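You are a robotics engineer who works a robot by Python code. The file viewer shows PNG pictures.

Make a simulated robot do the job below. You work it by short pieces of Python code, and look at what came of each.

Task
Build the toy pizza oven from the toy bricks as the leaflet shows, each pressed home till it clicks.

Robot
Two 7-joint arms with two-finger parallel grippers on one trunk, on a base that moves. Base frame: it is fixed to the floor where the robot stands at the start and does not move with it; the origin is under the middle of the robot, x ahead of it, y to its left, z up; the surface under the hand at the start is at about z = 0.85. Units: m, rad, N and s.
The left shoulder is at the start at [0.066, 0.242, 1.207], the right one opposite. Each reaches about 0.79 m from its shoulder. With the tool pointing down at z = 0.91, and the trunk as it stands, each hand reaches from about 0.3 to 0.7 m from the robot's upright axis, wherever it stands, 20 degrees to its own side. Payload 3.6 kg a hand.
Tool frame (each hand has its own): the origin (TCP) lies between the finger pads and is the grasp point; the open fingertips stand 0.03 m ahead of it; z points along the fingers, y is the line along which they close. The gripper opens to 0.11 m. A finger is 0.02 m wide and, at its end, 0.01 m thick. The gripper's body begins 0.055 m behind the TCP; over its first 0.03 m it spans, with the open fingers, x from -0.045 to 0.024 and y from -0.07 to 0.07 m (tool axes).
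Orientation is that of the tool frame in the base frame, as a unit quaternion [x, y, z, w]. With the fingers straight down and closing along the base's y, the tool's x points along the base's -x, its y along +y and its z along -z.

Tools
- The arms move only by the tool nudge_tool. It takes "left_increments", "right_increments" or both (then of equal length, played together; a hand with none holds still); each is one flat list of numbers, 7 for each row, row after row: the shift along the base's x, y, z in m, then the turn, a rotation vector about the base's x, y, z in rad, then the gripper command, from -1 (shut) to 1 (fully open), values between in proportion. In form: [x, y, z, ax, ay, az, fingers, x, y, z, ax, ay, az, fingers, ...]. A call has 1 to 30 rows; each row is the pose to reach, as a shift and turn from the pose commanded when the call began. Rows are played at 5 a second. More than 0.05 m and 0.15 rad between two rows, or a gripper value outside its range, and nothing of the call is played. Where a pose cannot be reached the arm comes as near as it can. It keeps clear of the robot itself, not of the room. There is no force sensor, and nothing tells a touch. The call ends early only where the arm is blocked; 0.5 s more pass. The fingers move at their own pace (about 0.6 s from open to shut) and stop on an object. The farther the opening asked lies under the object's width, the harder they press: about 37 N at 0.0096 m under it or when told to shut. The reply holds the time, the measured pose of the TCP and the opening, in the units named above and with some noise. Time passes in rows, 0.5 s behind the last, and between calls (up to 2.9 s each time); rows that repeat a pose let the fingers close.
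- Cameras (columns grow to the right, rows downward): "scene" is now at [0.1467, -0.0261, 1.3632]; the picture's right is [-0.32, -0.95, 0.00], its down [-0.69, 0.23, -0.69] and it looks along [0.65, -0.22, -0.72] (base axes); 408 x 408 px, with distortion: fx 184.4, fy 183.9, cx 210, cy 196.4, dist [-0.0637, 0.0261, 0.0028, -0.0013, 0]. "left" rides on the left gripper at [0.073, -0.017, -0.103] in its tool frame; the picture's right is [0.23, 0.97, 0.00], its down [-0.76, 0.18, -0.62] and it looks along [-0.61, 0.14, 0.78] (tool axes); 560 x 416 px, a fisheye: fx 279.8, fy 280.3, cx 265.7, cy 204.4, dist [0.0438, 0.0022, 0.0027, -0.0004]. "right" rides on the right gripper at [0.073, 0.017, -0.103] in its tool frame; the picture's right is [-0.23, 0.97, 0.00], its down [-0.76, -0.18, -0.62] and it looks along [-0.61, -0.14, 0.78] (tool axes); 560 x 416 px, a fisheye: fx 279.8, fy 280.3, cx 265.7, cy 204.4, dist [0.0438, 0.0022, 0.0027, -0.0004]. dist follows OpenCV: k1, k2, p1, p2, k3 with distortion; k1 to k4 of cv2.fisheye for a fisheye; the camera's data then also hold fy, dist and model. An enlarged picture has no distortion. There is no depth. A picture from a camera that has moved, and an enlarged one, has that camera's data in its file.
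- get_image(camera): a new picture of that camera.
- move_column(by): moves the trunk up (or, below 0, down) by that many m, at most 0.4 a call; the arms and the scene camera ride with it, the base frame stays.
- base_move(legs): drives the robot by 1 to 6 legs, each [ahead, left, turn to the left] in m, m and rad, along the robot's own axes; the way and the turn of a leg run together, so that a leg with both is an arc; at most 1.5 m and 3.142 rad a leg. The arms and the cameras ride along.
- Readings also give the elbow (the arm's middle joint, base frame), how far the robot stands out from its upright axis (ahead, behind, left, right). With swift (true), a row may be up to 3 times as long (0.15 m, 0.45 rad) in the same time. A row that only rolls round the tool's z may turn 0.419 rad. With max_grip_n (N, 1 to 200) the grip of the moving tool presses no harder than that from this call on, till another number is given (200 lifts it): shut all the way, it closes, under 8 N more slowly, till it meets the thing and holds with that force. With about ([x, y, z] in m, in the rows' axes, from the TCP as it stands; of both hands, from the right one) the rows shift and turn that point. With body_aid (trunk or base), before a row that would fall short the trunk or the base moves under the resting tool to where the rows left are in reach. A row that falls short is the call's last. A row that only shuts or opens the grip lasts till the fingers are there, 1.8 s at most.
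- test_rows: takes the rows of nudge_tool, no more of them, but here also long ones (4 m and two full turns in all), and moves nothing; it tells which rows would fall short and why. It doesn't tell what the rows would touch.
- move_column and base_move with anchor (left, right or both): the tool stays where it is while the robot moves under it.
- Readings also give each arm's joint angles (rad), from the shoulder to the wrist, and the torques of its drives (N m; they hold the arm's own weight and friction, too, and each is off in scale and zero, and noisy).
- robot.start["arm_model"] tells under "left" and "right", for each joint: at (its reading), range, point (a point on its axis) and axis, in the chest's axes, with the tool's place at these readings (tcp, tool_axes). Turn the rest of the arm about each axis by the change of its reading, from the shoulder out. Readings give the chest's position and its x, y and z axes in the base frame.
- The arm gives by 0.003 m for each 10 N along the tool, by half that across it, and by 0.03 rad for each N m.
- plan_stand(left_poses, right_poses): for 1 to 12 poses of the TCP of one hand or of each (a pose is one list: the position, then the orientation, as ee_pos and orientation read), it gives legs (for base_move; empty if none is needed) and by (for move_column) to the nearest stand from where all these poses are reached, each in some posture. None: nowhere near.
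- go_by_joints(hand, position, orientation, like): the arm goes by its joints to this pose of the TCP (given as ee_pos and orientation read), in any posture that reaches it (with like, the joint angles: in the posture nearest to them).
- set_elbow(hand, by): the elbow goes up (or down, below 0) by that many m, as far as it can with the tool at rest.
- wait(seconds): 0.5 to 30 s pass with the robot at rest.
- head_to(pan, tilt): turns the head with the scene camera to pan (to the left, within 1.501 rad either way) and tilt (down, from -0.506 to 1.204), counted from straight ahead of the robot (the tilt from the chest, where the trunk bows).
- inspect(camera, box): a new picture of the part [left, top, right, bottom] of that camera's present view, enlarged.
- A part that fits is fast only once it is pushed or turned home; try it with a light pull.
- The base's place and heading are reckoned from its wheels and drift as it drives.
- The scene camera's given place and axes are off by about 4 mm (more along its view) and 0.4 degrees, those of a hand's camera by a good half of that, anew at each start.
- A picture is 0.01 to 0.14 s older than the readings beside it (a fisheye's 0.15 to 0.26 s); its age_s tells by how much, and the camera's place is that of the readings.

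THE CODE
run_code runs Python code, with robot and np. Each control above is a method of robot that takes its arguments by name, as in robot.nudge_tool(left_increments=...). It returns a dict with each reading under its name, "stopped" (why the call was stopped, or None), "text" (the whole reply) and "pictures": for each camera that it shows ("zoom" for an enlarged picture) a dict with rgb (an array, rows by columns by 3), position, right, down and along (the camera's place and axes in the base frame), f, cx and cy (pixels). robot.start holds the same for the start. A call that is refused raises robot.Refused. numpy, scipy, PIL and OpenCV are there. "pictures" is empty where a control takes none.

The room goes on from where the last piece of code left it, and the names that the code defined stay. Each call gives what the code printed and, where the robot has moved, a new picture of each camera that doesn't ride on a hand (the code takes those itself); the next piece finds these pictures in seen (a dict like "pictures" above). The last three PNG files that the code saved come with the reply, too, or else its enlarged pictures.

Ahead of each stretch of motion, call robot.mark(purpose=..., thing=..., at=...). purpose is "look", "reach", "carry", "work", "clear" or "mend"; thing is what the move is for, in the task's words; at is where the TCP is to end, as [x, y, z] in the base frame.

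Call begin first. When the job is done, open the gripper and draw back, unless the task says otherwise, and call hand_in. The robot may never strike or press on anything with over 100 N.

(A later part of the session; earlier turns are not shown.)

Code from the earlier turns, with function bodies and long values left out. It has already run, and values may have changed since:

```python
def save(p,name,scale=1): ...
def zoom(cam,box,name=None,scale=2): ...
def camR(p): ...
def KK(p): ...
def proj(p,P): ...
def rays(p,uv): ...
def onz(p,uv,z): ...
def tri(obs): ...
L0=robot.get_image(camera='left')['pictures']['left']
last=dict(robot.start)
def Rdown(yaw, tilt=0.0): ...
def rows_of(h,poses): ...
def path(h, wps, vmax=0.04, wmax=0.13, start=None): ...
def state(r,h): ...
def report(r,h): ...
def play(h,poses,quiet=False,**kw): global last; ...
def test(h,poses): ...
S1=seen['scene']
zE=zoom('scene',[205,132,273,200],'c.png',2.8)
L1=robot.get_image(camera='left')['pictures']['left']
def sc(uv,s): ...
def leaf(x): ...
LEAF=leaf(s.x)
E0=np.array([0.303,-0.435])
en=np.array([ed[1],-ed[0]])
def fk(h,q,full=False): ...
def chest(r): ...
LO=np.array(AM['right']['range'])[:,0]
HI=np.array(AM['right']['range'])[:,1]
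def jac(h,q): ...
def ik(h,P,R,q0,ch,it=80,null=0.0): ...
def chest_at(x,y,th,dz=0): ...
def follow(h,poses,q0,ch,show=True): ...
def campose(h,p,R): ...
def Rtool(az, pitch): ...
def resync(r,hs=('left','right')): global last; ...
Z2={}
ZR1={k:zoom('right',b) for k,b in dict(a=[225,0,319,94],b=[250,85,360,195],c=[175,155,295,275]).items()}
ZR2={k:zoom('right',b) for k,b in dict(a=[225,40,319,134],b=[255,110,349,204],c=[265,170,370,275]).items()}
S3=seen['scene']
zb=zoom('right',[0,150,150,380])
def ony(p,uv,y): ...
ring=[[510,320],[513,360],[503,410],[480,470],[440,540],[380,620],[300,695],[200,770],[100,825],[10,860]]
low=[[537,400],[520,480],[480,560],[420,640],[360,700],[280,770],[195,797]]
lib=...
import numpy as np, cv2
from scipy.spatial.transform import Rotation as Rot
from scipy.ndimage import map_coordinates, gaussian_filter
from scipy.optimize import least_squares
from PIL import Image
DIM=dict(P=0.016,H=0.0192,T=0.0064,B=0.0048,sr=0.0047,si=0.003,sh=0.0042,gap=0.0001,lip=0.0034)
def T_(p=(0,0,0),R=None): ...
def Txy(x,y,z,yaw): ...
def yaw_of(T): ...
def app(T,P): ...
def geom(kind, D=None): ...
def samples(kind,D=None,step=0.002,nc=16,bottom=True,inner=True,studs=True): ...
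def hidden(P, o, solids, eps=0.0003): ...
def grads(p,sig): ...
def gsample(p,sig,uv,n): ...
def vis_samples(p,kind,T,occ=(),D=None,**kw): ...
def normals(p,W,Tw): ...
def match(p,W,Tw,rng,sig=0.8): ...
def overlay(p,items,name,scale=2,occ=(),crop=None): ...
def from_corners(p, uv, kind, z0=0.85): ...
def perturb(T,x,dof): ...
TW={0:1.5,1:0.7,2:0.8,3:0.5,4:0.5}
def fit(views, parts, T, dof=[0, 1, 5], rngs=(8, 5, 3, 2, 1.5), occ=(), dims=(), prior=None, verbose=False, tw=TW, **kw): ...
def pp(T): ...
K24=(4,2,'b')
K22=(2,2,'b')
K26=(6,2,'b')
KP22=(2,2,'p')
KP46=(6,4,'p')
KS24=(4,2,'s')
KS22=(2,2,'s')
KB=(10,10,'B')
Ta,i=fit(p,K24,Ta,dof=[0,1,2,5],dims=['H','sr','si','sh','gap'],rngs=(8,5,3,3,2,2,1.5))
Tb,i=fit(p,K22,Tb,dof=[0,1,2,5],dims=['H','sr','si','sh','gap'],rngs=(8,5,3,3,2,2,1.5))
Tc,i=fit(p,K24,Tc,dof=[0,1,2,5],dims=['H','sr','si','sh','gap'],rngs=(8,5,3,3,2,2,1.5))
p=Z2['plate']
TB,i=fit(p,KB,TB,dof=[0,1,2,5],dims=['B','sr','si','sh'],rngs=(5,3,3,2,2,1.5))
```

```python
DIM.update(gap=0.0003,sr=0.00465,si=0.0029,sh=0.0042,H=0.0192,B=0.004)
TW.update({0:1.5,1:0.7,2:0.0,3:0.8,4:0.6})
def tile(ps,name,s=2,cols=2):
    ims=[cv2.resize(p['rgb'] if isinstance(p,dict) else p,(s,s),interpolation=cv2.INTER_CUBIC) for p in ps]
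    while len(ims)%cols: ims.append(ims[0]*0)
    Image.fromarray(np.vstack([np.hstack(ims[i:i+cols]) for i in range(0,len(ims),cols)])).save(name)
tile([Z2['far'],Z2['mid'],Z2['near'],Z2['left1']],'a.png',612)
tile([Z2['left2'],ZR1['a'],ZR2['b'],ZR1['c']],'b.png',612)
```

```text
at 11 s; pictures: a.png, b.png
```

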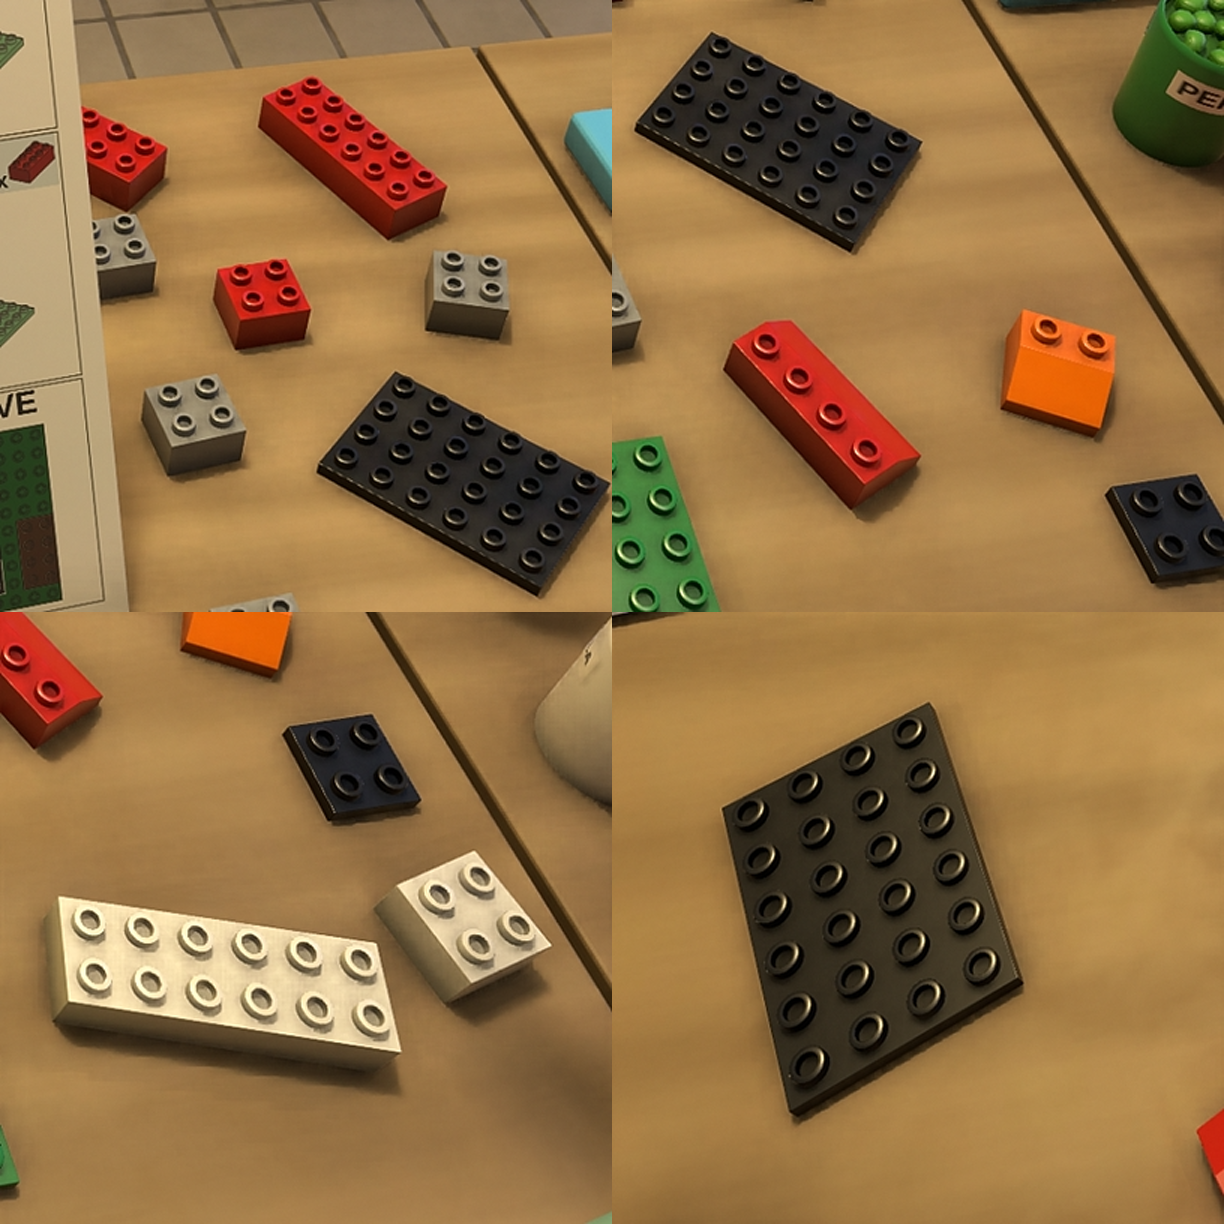

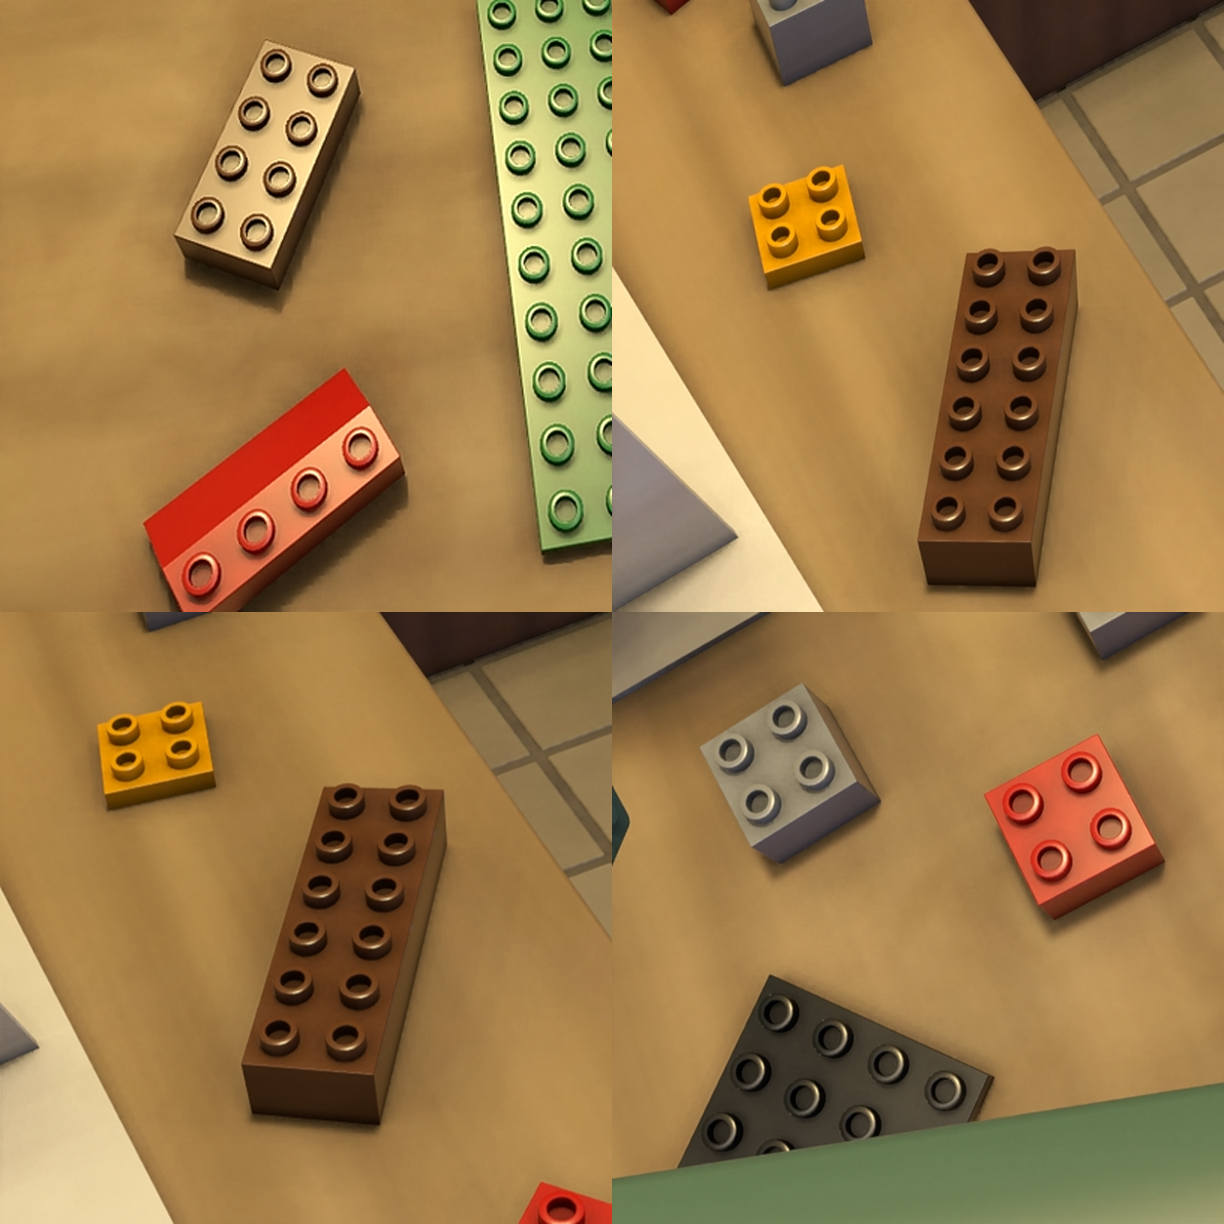

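```python
def from_studs(p,uvs,ids,kind,z0=0.851):
    st=geom(kind)[2]; W=onz(p,uvs,z0+st[0,2]+0.004)[:,:2]
    nx,ny,ty=kind; M=np.array([[(i-(nx-1)/2)*0.016,(j-(ny-1)/2)*0.016] for i,j in ids])
    a=M-M.mean(0); b=W-W.mean(0); th=np.arctan2((a[:,0]*b[:,1]-a[:,1]*b[:,0]).sum(),(a*b).sum())
    c=W.mean(0)-np.array([[np.cos(th),-np.sin(th)],[np.sin(th),np.cos(th)]])@M.mean(0)
    return Txy(c[0],c[1],z0,th)
def tl(p,uvs,off): return sc(np.array(uvs)-off,612/p['rgb'].shape[0])
B={}
# diagonal studs: (0,0) and (nx-1,ny-1) seen counter-clockwise from above
spec=dict(
 red26=(Z2['far'],K26,(0,0),[[287,95],[424,177]],[(0,0),(5,1)]),
 red22=(Z2['far'],K22,(0,0),[[252,298],[275,268]],[(0,0),(1,1)]),
 g2=(Z2['far'],K22,(0,0),[[453,285],[490,263]],[(0,0),(1,1)]),
 g3=(Z2['far'],K22,(0,0),[[183,422],[207,385]],[(0,0),(1,1)]),
 blkR=(Z2['mid'],KP46,(612,0),[[662,114],[898,139]],[(0,0),(5,3)]),
 slopeR=(Z2['mid'],KS24,(612,0),[[867,451],[765,344]],[(0,1),(3,1)]),
 orange=(Z2['mid'],KS22,(612,0),[[1046,329],[1095,343]],[(0,1),(1,1)]),
 blk22=(Z2['near'],KP22,(0,612),[[346,785],[366,735]],[(0,0),(1,1)]),
 white26=(Z2['near'],K26,(0,612),[[94,974],[359,960]],[(0,0),(5,1)]),
 white22=(Z2['near'],K22,(0,612),[[474,945],[477,876]],[(0,0),(1,1)]),
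 blkL=(Z2['left1'],KP46,(612,612),[[982,964],[750,813]],[(0,0),(5,3)]),
 brown24=(Z2['left2'],K24,(0,0),[[256,231],[275,63]],[(0,0),(3,1)]),
 slopeL=(Z2['left2'],KS24,(0,0),[[359,447],[201,574]],[(0,1),(3,1)]),
 yellow=(ZR1['a'],KP22,(612,0),[[780,237],[822,180]],[(0,0),(1,1)]),
 brown26=(ZR1['a'],K26,(612,0),[[1005,510],[987,265]],[(0,0),(5,1)]),
)
for n,(p,k,off,uv,ids) in spec.items():
    T=from_studs(p,tl(p,uv,off),ids,k); T,i=fit(p,k,T,dof=[0,1,5],rngs=(5,3,2,1.5)); T2,i2=fit(p,k,T,dof=[0,1,2,5],rngs=(2,1.5)); B[n]=(k,T); print(n,pp(T),i,'| free z',round(T2[2,3],4))
p=ZR2['a']
for n,k,uv,ids in [('redA',K24,[[500,603],[324,549]],[(0,0),(3,1)]),('redB',K24,[[478,317],[324,279]],[(0,0),(3,1)]),('g5',K22,[[628,738],[687,664]],[(0,0),(1,1)])]:
    T=from_studs(p,sc(uv,2),ids,k); T,i=fit(p,k,T,rngs=(5,3,2,1.5)); B[n]=(k,T); print(n,pp(T),i)
for n,k,T in [('red24',K24,Ta),('g1',K22,Tb)]:
    T=T.copy();T[2,3]=0.851; T,i=fit(ZR1['b'],k,T,rngs=(5,3,2,1.5)); B[n]=(k,T); print(n,pp(T),i)
T=from_studs(zE,sc([[448,988],[492,931]],2.8),[(0,0),(1,1)],K22); T,i=fit(zE,K22,T,rngs=(5,3,2,1.5)); B['g4']=(K22,T); print('g4',pp(T),i)
p=Z2['plate']; TB=from_corners(p,sc([[162,1067],[1076,902],[797,63],[54,168]],2.8),KB)
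TB,i=fit(p,KB,TB,dof=[0,1,2,5],rngs=(3,2,1.5)); print('base',pp(TB),i)
its=list(B.values())
tile([overlay(Z2[k],its+[(KB,TB)],None) for k in ('far','mid','near','left2')],'a.png',612)
tile([overlay(q,its+[(KB,TB)],None) for q in (Z2['left1'],ZR1['a'],ZR2['a'],ZR1['c'])],'b.png',612)
```

```text
red26 [0.8349 -0.4270 0.8510] yaw -2.9153 tilt [-0.0000 -0.0000] {'n': 512, 'of': 519, 'inl': 0.9, 'med': 0.27} | free z 0.8471
red22 [0.7583 -0.3452 0.8510] yaw -1.6882 tilt [-0.0000 -0.0000] {'n': 225, 'of': 226, 'inl': 0.96, 'med': 0.23} | free z 0.8473
g2 [0.7352 -0.4319 0.8510] yaw -2.0782 tilt [-0.0000 -0.0000] {'n': 216, 'of': 220, 'inl': 0.97, 'med': 0.22} | free z 0.8472
g3 [0.7052 -0.2901 0.8510] yaw -1.6181 tilt [-0.0000 -0.0000] {'n': 229, 'of': 230, 'inl': 0.97, 'med': 0.19} | free z 0.8492
blkR [0.6508 -0.3829 0.8510] yaw -2.5653 tilt [-0.0000 -0.0000] {'n': 838, 'of': 857, 'inl': 0.82, 'med': 0.3} | free z 0.848
slopeR [0.5374 -0.3344 0.8510] yaw 0.2379 tilt [0.0000 0.0000] {'n': 276, 'of': 308, 'inl': 0.77, 'med': 0.26} | free z 0.8489
orange [0.5212 -0.4189 0.8510] yaw -2.2461 tilt [-0.0000 -0.0000] {'n': 184, 'of': 184, 'inl': 0.91, 'med': 0.26} | free z 0.8504
blk22 [0.4626 -0.4239 0.8510] yaw -1.7393 tilt [-0.0000 -0.0000] {'n': 207, 'of': 208, 'inl': 0.84, 'med': 0.29} | free z 0.8461
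white26 [0.4167 -0.3336 0.8510] yaw -2.0424 tilt [-0.0000 -0.0000] {'n': 522, 'of': 533, 'inl': 0.84, 'med': 0.33} | free z 0.8477
white22 [0.4065 -0.4169 0.8510] yaw -1.5332 tilt [0.0000 0.0000] {'n': 222, 'of': 226, 'inl': 0.95, 'med': 0.19} | free z 0.8483
blkL [0.5499 0.0927 0.8510] yaw 0.2337 tilt [0.0000 0.0000] {'n': 857, 'of': 872, 'inl': 0.85, 'med': 0.3} | free z 0.8523
brown24 [0.5401 -0.0448 0.8510] yaw -0.6248 tilt [0.0000 0.0000] {'n': 362, 'of': 382, 'inl': 0.85, 'med': 0.26} | free z 0.8474
slopeL [0.4515 -0.0281 0.8510] yaw 1.8937 tilt [0.0000 0.0000] {'n': 227, 'of': 269, 'inl': 0.71, 'med': 0.29} | free z 0.8496
yellow [0.8926 -0.0848 0.8510] yaw -0.3725 tilt [0.0000 0.0000] {'n': 188, 'of': 190, 'inl': 0.88, 'med': 0.23} | free z 0.85
brown26 [0.8965 -0.1906 0.8510] yaw 0.8470 tilt [0.0000 0.0000] {'n': 493, 'of': 522, 'inl': 0.9, 'med': 0.21} | free z 0.8509
redA [0.9184 0.0594 0.8510] yaw 1.6696 tilt [0.0000 0.0000] {'n': 370, 'of': 373, 'inl': 0.89, 'med': 0.29}
redB [0.9638 0.1688 0.8510] yaw 1.6428 tilt [0.0000 0.0000] {'n': 361, 'of': 362, 'inl': 0.86, 'med': 0.31}
g5 [0.9371 -0.0177 0.8510] yaw -0.2197 tilt [0.0000 0.0000] {'n': 207, 'of': 220, 'inl': 0.84, 'med': 0.31}
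red24 [0.8727 -0.3132 0.8510] yaw 0.5844 tilt [0.0000 0.0000] {'n': 357, 'of': 380, 'inl': 0.69, 'med': 0.35}
g1 [0.8027 -0.2950 0.8510] yaw -0.0924 tilt [0.0000 0.0000] {'n': 220, 'of': 228, 'inl': 0.89, 'med': 0.26}
g4 [0.5977 -0.2719 0.8510] yaw -1.6623 tilt [-0.0000 -0.0000] {'n': 226, 'of': 226, 'inl': 0.99, 'med': 0.22}
base [0.4817 -0.1856 0.8509] yaw -1.7411 tilt [-0.0000 -0.0000] {'n': 2989, 'of': 3059, 'inl': 0.86, 'med': 0.24}
at 11 s; pictures: a.png, b.png
```

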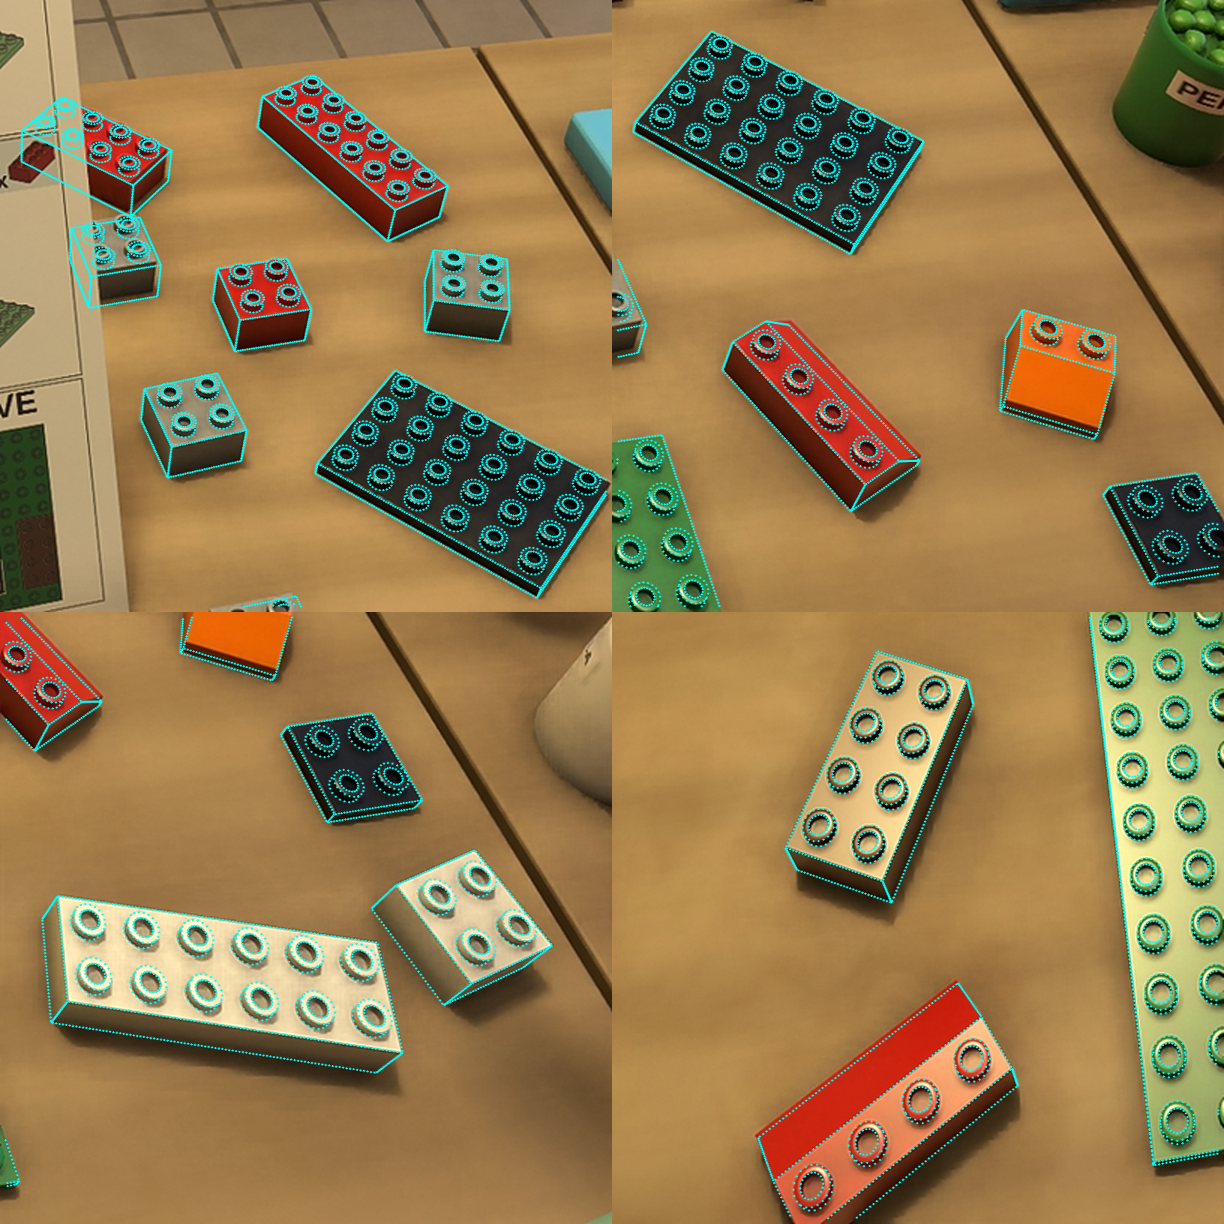

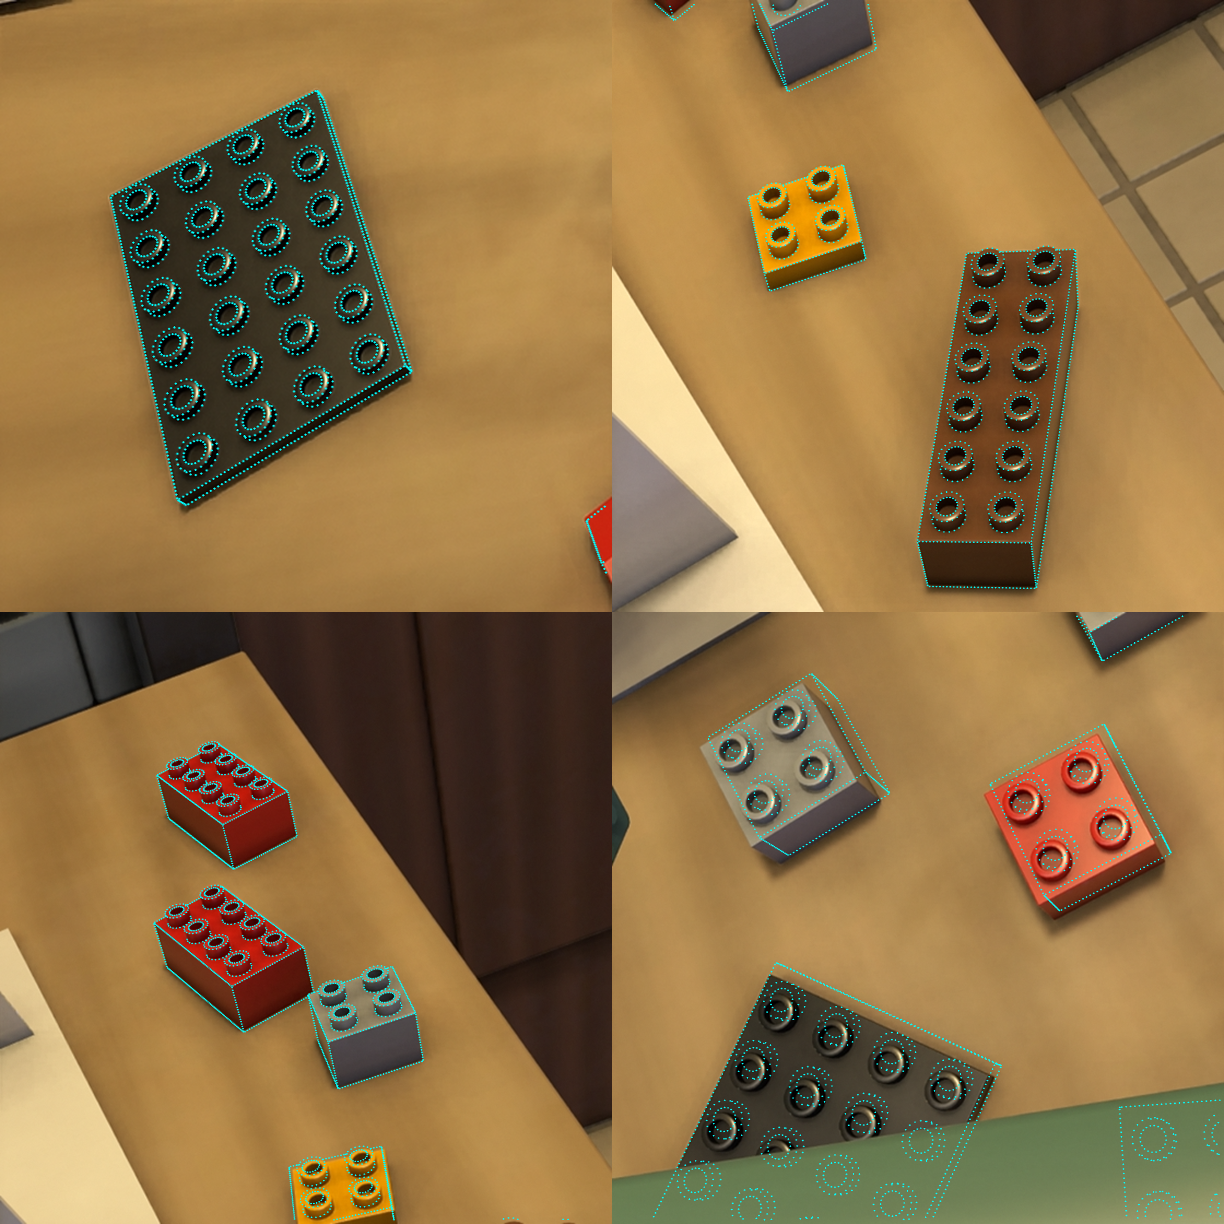

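```python
LO_=LEAF[0]; LU=(LEAF[1]-LEAF[0])/0.42; LV=(LEAF[3]-LEAF[0])/0.30
def rectify(p,u0,v0,u1,v1,res=0.00014):
    us=np.arange(u0,u1,res); vs=np.arange(v1,v0,-res); U,V=np.meshgrid(us,vs)
    W=LO_+U[...,None]*LU+V[...,None]*LV; uv=proj(p,W.reshape(-1,3)).reshape(*U.shape,2).astype(np.float32)
    im=cv2.remap(p['rgb'],uv,None,cv2.INTER_CUBIC).astype(float)
    im=np.clip(im/np.array([200,175,125.]),0,1)**0.75*255
    return im.astype(np.uint8)
def panel(k):
    r,c=divmod(k-1,4); u0=0.010+c*0.1; v1=0.268-r*0.086; box=(u0,v1-0.087,u0+0.1,v1)
    W=[LO_+u*LU+v*LV for u in box[::2] for v in box[1::2]]
    uv=proj(S3,W); ce=uv.mean(0); h=max(34,np.abs(uv-ce).max()+2)
    z=zoom('scene',[int(ce[0]-h),int(ce[1]-h),int(ce[0]+h),int(ce[1]+h)])
    return rectify(z,*box,res=0.00016)
PN={k:panel(k) for k in range(1,13)}
def grid(ks,name,PN=PN):
    h=min(PN[k].shape[0] for k in ks);w=min(PN[k].shape[1] for k in ks)
    ims=[PN[k][:h,:w] for k in ks]; Image.fromarray(np.vstack([np.hstack(ims[:2]),np.hstack(ims[2:])])).save(name); print(h,w)
grid([2,3,4,5],'a.png'); grid([6,7,8,9],'b.png'); grid([10,11,12,1],'c.png')
```

```text
544 625
544 625
544 625
at 11 s; pictures: a.png, b.png, c.png
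```

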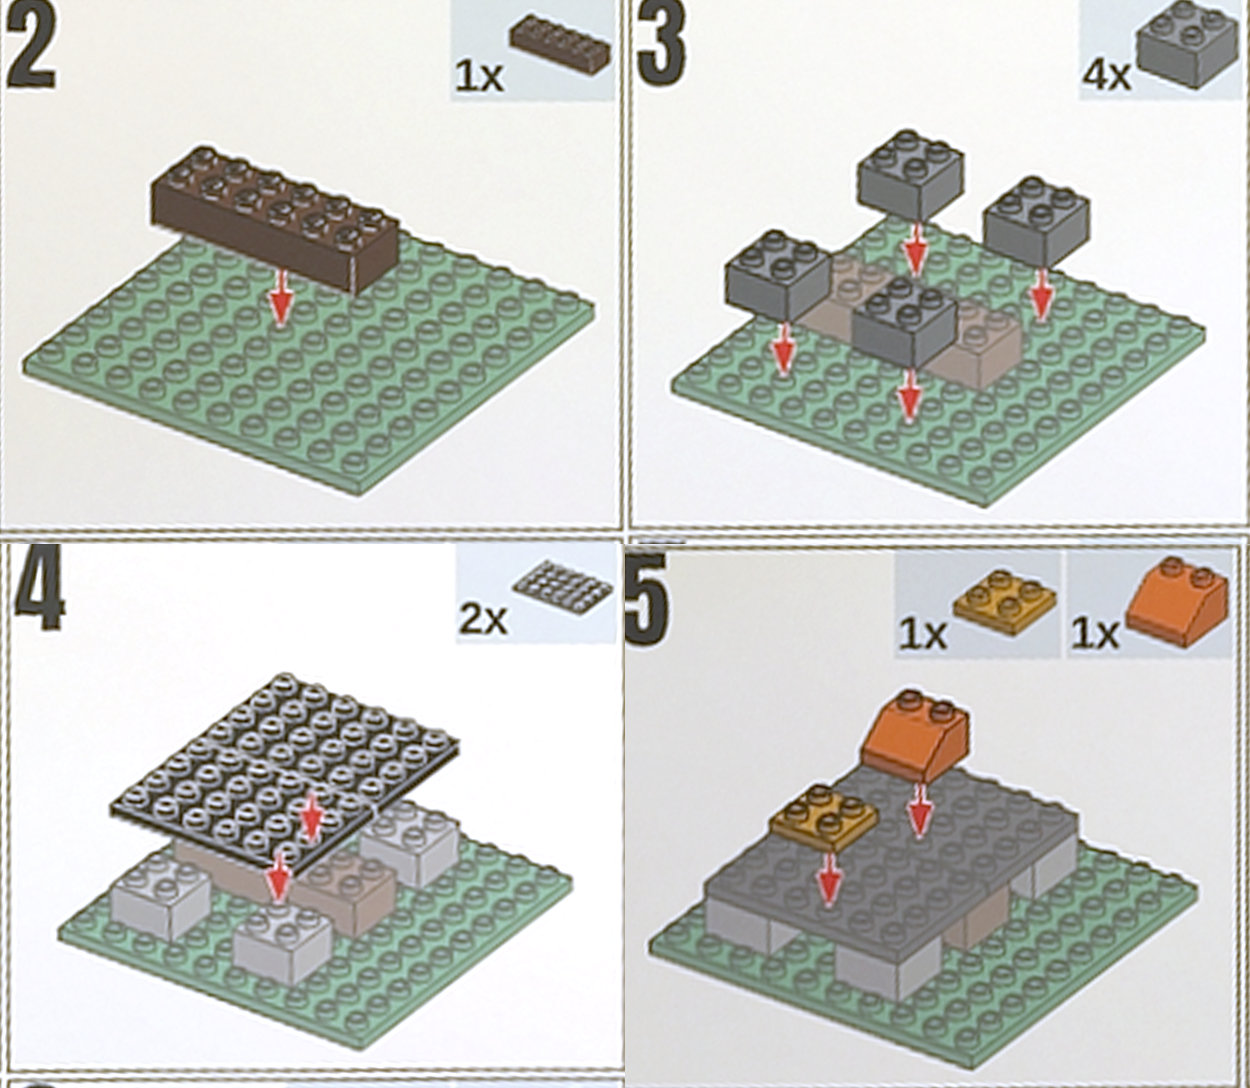

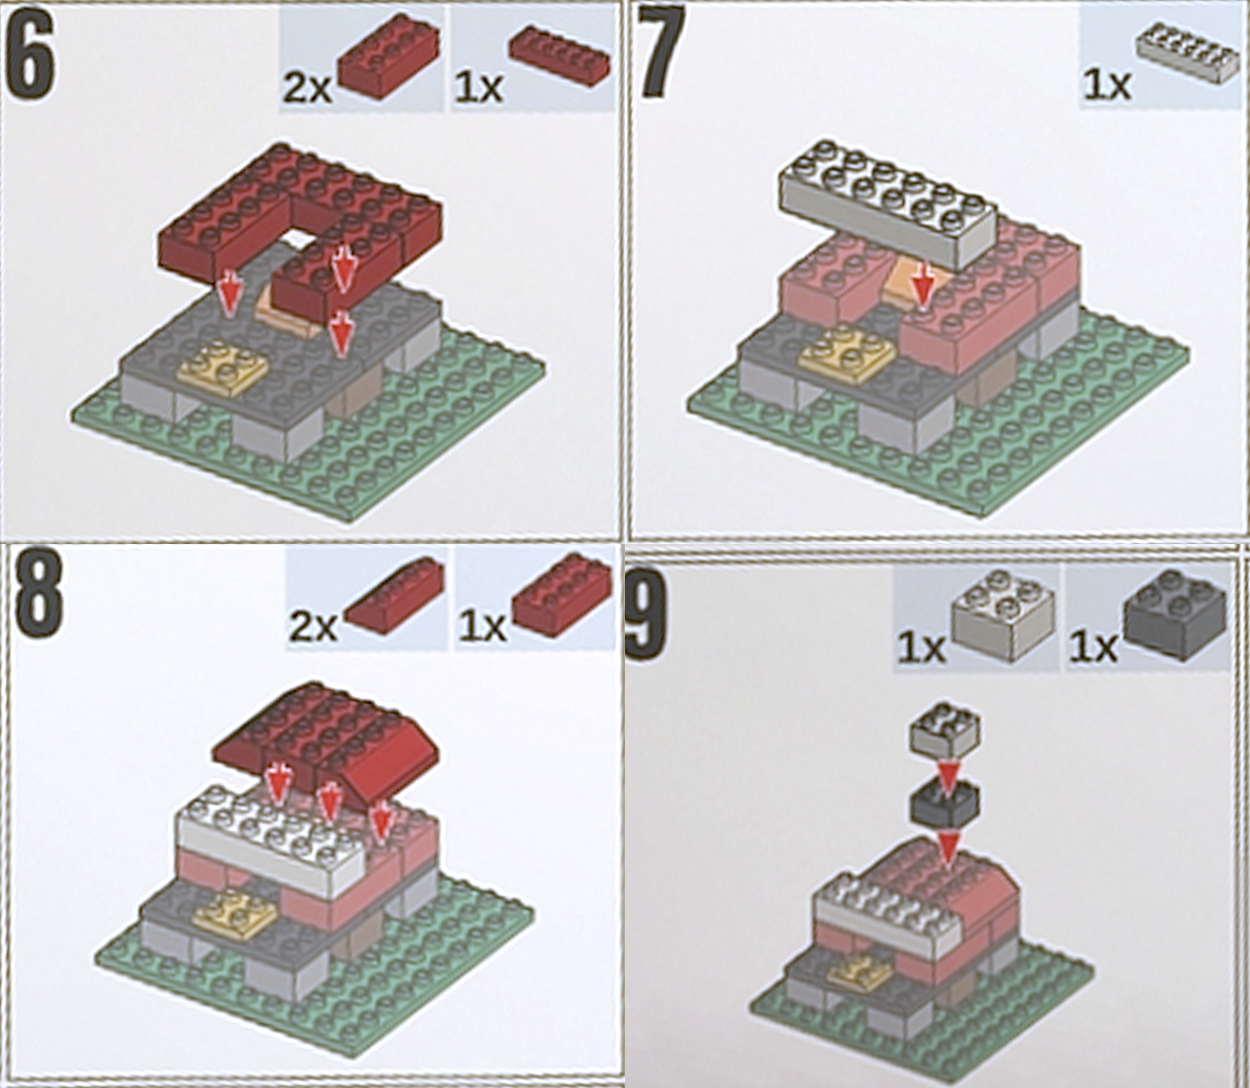

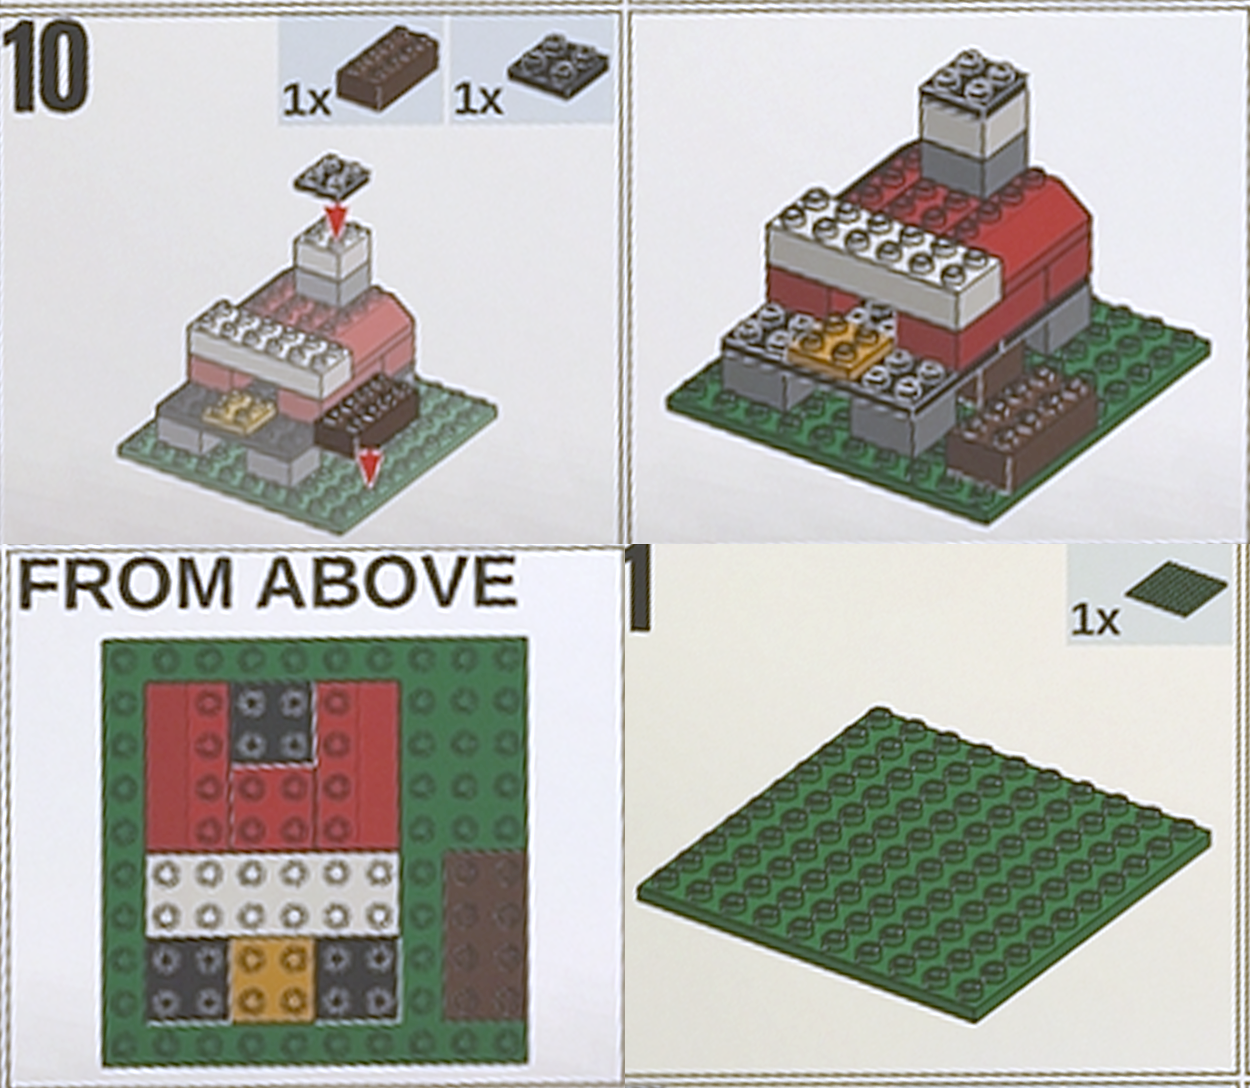

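```python
LN=np.cross(LU,LV)
def d_leaf(P):
    q=np.asarray(P)-LO_; u=q@LU; v=q@LV; n=q@LN
    return np.sqrt((u-np.clip(u,0,0.42))**2+(v-np.clip(v,0,0.30))**2+n**2)
def simple_clear(S,W,nsw=73):
    L1_,L2_=0.3133,0.2894; d=np.linalg.norm(W-S)
    if d>0.595 or d<0.21: return -1,None
    a=(L1_**2-L2_**2+d*d)/(2*d); r=np.sqrt(L1_**2-a*a); n=(W-S)/d
    up=np.array([0,0,1.])-n*n[2]; up/=np.linalg.norm(up); sd=np.cross(n,up)
    sw=np.linspace(-1.6,1.6,nsw); E=S+a*n+r*(np.cos(sw)[:,None]*up+np.sin(sw)[:,None]*sd)
    s=np.linspace(0,1,15); F=W+(E[:,None]-W)*s[None,:,None]; U=S+(E[:,None]-S)*s[None,:,None]
    c=np.minimum((d_leaf(F)-(0.038+0.012*s)).min(1),(d_leaf(U)-0.055).min(1)); k=c.argmax()
    return c[k],sw[k]
def stand_xy(y,dist=0.178):
    return (E0@en-dist-en[1]*y)/en[0]
for n in ('brown26','yellow','g5','redA','redB'):
    W=B[n][1][:3,3]+[0,0,0.033+0.19]
    for h,sg in (('right',-1),('left',1)):
        out=[]
        for th in (0.35,0.6,0.9,1.2,1.5):
            best=(-1,)
            for y in np.arange(-0.1,0.16,0.025):
                x=stand_xy(y)
                for dz in (0,0.05,0.1,0.15,0.2,0.25):
                    cp,cR=chest_at(x,y,-sg*th-0.165,dz); S=cp+cR@[0.0195,sg*0.2417,0]
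                    c,sw=simple_clear(S,W,33)
                    if c>best[0]: best=(round(c,3),round(y,3),dz,round(sw,1))
            out.append((round(-sg*th-0.165,2),[float(v) for v in best]))
        print(n,h,out)
```

```text
brown26 right [(0.18, [-1.0]), (0.43, [-0.002, 0.075, 0.05, 0.0]), (0.73, [0.018, 0.05, 0.1, -0.1]), (1.03, [0.027, -0.05, 0.1, 0.0]), (1.33, [0.026, -0.1, 0.1, -0.1])]
brown26 left [(-0.52, [-1.0]), (-0.77, [-0.011, -0.1, 0.05, -0.2]), (-1.06, [0.017, -0.1, 0.1, -0.2]), (-1.36, [0.027, -0.1, 0.1, -0.1]), (-1.67, [0.026, -0.025, 0.1, -0.1])]
yellow right [(0.18, [-0.032, 0.15, 0.0, 0.1]), (0.43, [-0.002, 0.15, 0.05, 0.0]), (0.73, [0.017, 0.15, 0.1, -0.1]), (1.03, [0.023, 0.1, 0.1, -0.2]), (1.33, [0.022, 0.05, 0.1, -0.2])]
yellow left [(-0.52, [-0.029, -0.1, 0.0, -0.2]), (-0.77, [-0.001, -0.1, 0.05, -0.1]), (-1.06, [0.017, -0.075, 0.1, -0.1]), (-1.36, [0.023, 0.05, 0.1, -0.2]), (-1.67, [0.022, 0.125, 0.1, -0.2])]
g5 right [(0.18, [-1.0]), (0.43, [-0.007, 0.15, 0.0, 0.1]), (0.73, [0.027, 0.15, 0.1, 0.0]), (1.03, [0.04, 0.15, 0.1, -0.1]), (1.33, [0.039, 0.075, 0.1, -0.1])]
g5 left [(-0.52, [-1.0]), (-0.77, [0.003, -0.05, 0.05, 0.0]), (-1.06, [0.029, 0.025, 0.1, -0.1]), (-1.36, [0.04, 0.1, 0.1, -0.1]), (-1.67, [0.038, 0.15, 0.1, -0.1])]
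redA right [(0.18, [-1.0]), (0.43, [-0.011, 0.15, 0.05, 0.1]), (0.73, [0.019, 0.15, 0.1, 0.2]), (1.03, [0.031, 0.15, 0.1, 0.0]), (1.33, [0.032, 0.15, 0.1, -0.1])]
redA left [(-0.52, [-0.022, -0.025, 0.0, 0.0]), (-0.77, [0.006, 0.025, 0.05, -0.1]), (-1.06, [0.025, 0.075, 0.1, -0.1]), (-1.36, [0.032, 0.15, 0.15, -0.1]), (-1.67, [0.029, 0.15, 0.1, 0.1])]
redB right [(0.18, [-1.0]), (0.43, [-1.0]), (0.73, [0.003, 0.15, 0.0, 0.2]), (1.03, [0.035, 0.15, 0.1, 0.2]), (1.33, [0.043, 0.15, 0.1, 0.1])]
redB left [(-0.52, [-1.0]), (-0.77, [0.042, 0.15, 0.0, -1.6]), (-1.06, [0.045, 0.15, 0.0, -1.6]), (-1.36, [0.042, 0.15, 0.1, 0.1]), (-1.67, [0.03, 0.15, 0.05, 0.2])]
at 11 s; pictures: none, as the robot has not moved
```

```python
print('wall foot',onz(S1,sc([[215,1010],[180,1130],[255,860],[290,830],[265,1130]],2.8),0))
print('wall foot L',onz(L1,sc([[672,215],[720,100],[770,10],[690,225],[745,110],[800,15]],2),0))
print('wall foot L0',onz(L0,sc([[752,165],[800,80],[850,5],[800,195],[860,90],[915,5]],2),0))
def cap_clear(pts):
    s=np.linspace(0,1,15); S,E,W=pts[1],pts[3],pts[5]
    return min((d_leaf(W+np.outer(s,E-W))-(0.038+0.012*s)).min(),(d_leaf(S+np.outer(s,E-S))-0.055).min())
rng_=np.random.default_rng(0)
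def sweep(h,P,R,ch,q0,steps=25,dq=0.08):
    q,e,pts=ik(h,P,R,q0,ch,it=150)
    if e>1e-3: return []
    out=[(q,pts)]
    for sg in (1,-1):
        qq=q.copy(); prev=None
        for k in range(steps):
            J=jac(h,qq)[2]; nv=np.linalg.svd(J)[2][-1]
            nv=nv*(np.sign(nv@prev) if prev is not None else sg*np.sign(nv[np.abs(nv).argmax()])); prev=nv
            q2=qq+dq*nv
            if (q2<LO).any() or (q2>HI).any(): break
            qq,e,pts=ik(h,P,R,q2,ch,it=6)
            if e>1e-3: break
            out.append((qq,pts)) if sg>0 else out.insert(0,(qq,pts))
    return out
def margin(q): return float(np.minimum(q-LO,HI-q).min())
ch=chest_at(stand_xy(0.03),0.03,1.15,0.1)
q0=np.array([0.4,2.1,-0.2,1.5,-1.2,1.2,0])
for n,yaws in dict(brown26=[0.847,-2.295],yellow=[-0.37,-1.94,-3.51,1.2],g5=[-0.22,-1.79,-3.36],redA=[0.1,-3.04,1.67,-1.47]).items():
    for yw in yaws:
        P=B[n][1][:3,3]+[0,0,0.033]; sw=sweep('right',P,Rdown(yw),ch,q0)
        if not sw: print(n,yw,'none'); continue
        q,pts=max(sw,key=lambda s:cap_clear(s[1])); print(n,yw,round(cap_clear(pts),3),q.round(2),pts[3].round(2))
for P in ([0.48,-0.17,0.887],[0.53,-0.18,0.99],[0.41,-0.417,0.885],[0.835,-0.427,0.885],[0.55,0.09,0.885],[0.45,-0.03,0.885]):
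    for yw in (-0.17,-1.74,-3.31):
        sw=sweep('right',P,Rdown(yw),ch,q0)
        if not sw: print(P,yw,'none'); continue
        q,pts=max(sw,key=lambda s:margin(s[0][:7])+0.3*s[1][3][2]); print(P,yw,round(margin(q),2),q.round(2),pts[3].round(2))
```

```text
wall foot [[0.409  0.6765 0.    ]
 [0.261  0.7008 0.    ]
 [0.6703 0.6305 0.    ]
 [0.7143 0.5544 0.    ]
 [0.2084 0.5611 0.    ]]
wall foot L [[0.6306 0.5868 0.    ]
 [0.3482 0.6017 0.    ]
 [0.1267 0.6408 0.    ]
 [0.6417 0.6366 0.    ]
 [0.3501 0.6631 0.    ]
 [0.1104 0.7076 0.    ]]
wall foot L0 [[ 0.4961  0.5257  0.    ]
 [ 0.2723  0.5605  0.    ]
 [ 0.067   0.6111  0.    ]
 [ 0.5238  0.6728  0.    ]
 [ 0.2346  0.7122  0.    ]
 [-0.0088  0.7665  0.    ]]
brown26 0.847 0.025 [-0.62  1.69 -0.89  1.13 -0.01  0.62  1.66] [ 0.74 -0.12  1.31]
brown26 -2.295 0.024 [-0.21  1.67 -1.22  1.13 -0.18  0.62 -1.37] [ 0.74 -0.13  1.31]
yellow -0.37 0.022 [-0.62  1.77 -0.64  1.32 -0.56  0.5  -2.75] [ 0.75 -0.09  1.32]
yellow -1.94 0.022 [-0.63  1.77 -0.63  1.32 -0.55  0.5  -1.2 ] [ 0.75 -0.09  1.32]
yellow -3.51 0.023 [-0.73  1.81 -0.58  1.32 -0.4   0.48  0.28] [ 0.75 -0.08  1.33]
yellow 1.2 0.023 [-0.89  1.87 -0.54  1.32 -0.11  0.47  1.66] [ 0.75 -0.06  1.33]
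g5 -0.22 0.03 [ 1.65  1.46 -2.54  1.09 -1.15  0.83 -2.66] [ 0.75 -0.09  1.28]
g5 -1.79 0.03 [ 1.66  1.46 -2.55  1.09 -1.14  0.83 -1.09] [ 0.75 -0.09  1.28]
g5 -3.36 0.03 [ 1.63  1.46 -2.52  1.09 -1.16  0.83  0.49] [ 0.75 -0.09  1.28]
redA 0.1 0.019 [ 1.59  1.38 -2.37  1.18 -1.37  0.87 -2.7 ] [ 0.75 -0.06  1.28]
redA -3.04 0.018 [ 1.51  1.39 -2.27  1.18 -1.41  0.89  0.45] [ 0.75 -0.07  1.27]
redA 1.67 0.014 [ 1.16  1.42 -1.82  1.18 -1.56  0.97  2.03] [ 0.75 -0.08  1.26]
redA -1.47 0.02 [ 1.6   1.37 -2.39  1.18 -1.36  0.86 -1.13] [ 0.75 -0.06  1.28]
[0.48, -0.17, 0.887] -0.17 none
[0.48, -0.17, 0.887] -1.74 none
[0.48, -0.17, 0.887] -3.31 none
[0.53, -0.18, 0.99] -0.17 none
[0.53, -0.18, 0.99] -1.74 none
[0.53, -0.18, 0.99] -3.31 none
[0.41, -0.417, 0.885] -0.17 none
[0.41, -0.417, 0.885] -1.74 none
[0.41, -0.417, 0.885] -3.31 none
[0.835, -0.427, 0.885] -0.17 none
[0.835, -0.427, 0.885] -1.74 none
[0.835, -0.427, 0.885] -3.31 none
[0.55, 0.09, 0.885] -0.17 none
[0.55, 0.09, 0.885] -1.74 none
[0.55, 0.09, 0.885] -3.31 none
[0.45, -0.03, 0.885] -0.17 none
[0.45, -0.03, 0.885] -1.74 none
[0.45, -0.03, 0.885] -3.31 none
at 11 s; pictures: none, as the robot has not moved
```

```python
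za=zoom('scene',[250,80,408,190])
cp,cR=chest(last); P_,Rm_,J_,pts=jac('right',last['right_joint angles']); pts=cp+pts@cR.T
ax=(J_[3:].T)@cR.T
im=cv2.resize(za['rgb'],None,fx=3,fy=3,interpolation=cv2.INTER_CUBIC)
def dots(im,p,W,s,col=(0,255,255),r=1):
    for u in (proj(p,W)+0.5)*s-0.5:
        if np.abs(u).max()<1e4: cv2.circle(im,(int(u[0]),int(u[1])),r,col,-1)
def ring(c,a,r,n=40):
    a=a/np.linalg.norm(a); u=np.cross(a,[0.3,0.5,0.8]); u/=np.linalg.norm(u); v=np.cross(a,u); t=np.linspace(0,2*np.pi,n)
    return c+r*(np.outer(np.cos(t),u)+np.outer(np.sin(t),v))
W=pts[5]; a5=(pts[4]-W)/np.linalg.norm(pts[4]-W)
for s in (0.05,0.1,0.15,0.2): dots(im,za,ring(W+a5*s,a5,0.035),3)
dots(im,za,ring(W,ax[5],0.05),3,(255,0,0))
pR,RR,_=state(last,'right'); Tt=T_(pR,RR)
for zz in (-0.135,-0.16): dots(im,za,ring(app(Tt,[0,0,zz]),Tt[:3,2],0.035),3,(255,255,0))
def boxpts(lo,hi,n=12):
    out=[]
    for i in range(3):
        j,k=[a for a in range(3) if a!=i]
        for a in (lo[j],hi[j]):
            for b in (lo[k],hi[k]):
                q=np.zeros((n,3)); q[:,i]=np.linspace(lo[i],hi[i],n); q[:,j]=a; q[:,k]=b; out.append(q)
    return np.vstack(out)
dots(im,za,app(Tt,boxpts([-0.045,-0.07,-0.11],[0.024,0.07,-0.055])),3,(255,0,255))
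dots(im,za,app(Tt,boxpts([0.06,0.0,-0.135],[0.10,0.035,-0.095])),3,(0,255,0))
dots(im,za,pts[3:],3,(255,255,255),4)
Image.fromarray(im[:900]).save('a.png')
z=zoom('scene',[255,90,323,158],'b.png',2.8)
```

```text
at 11 s; pictures: a.png, b.png
```

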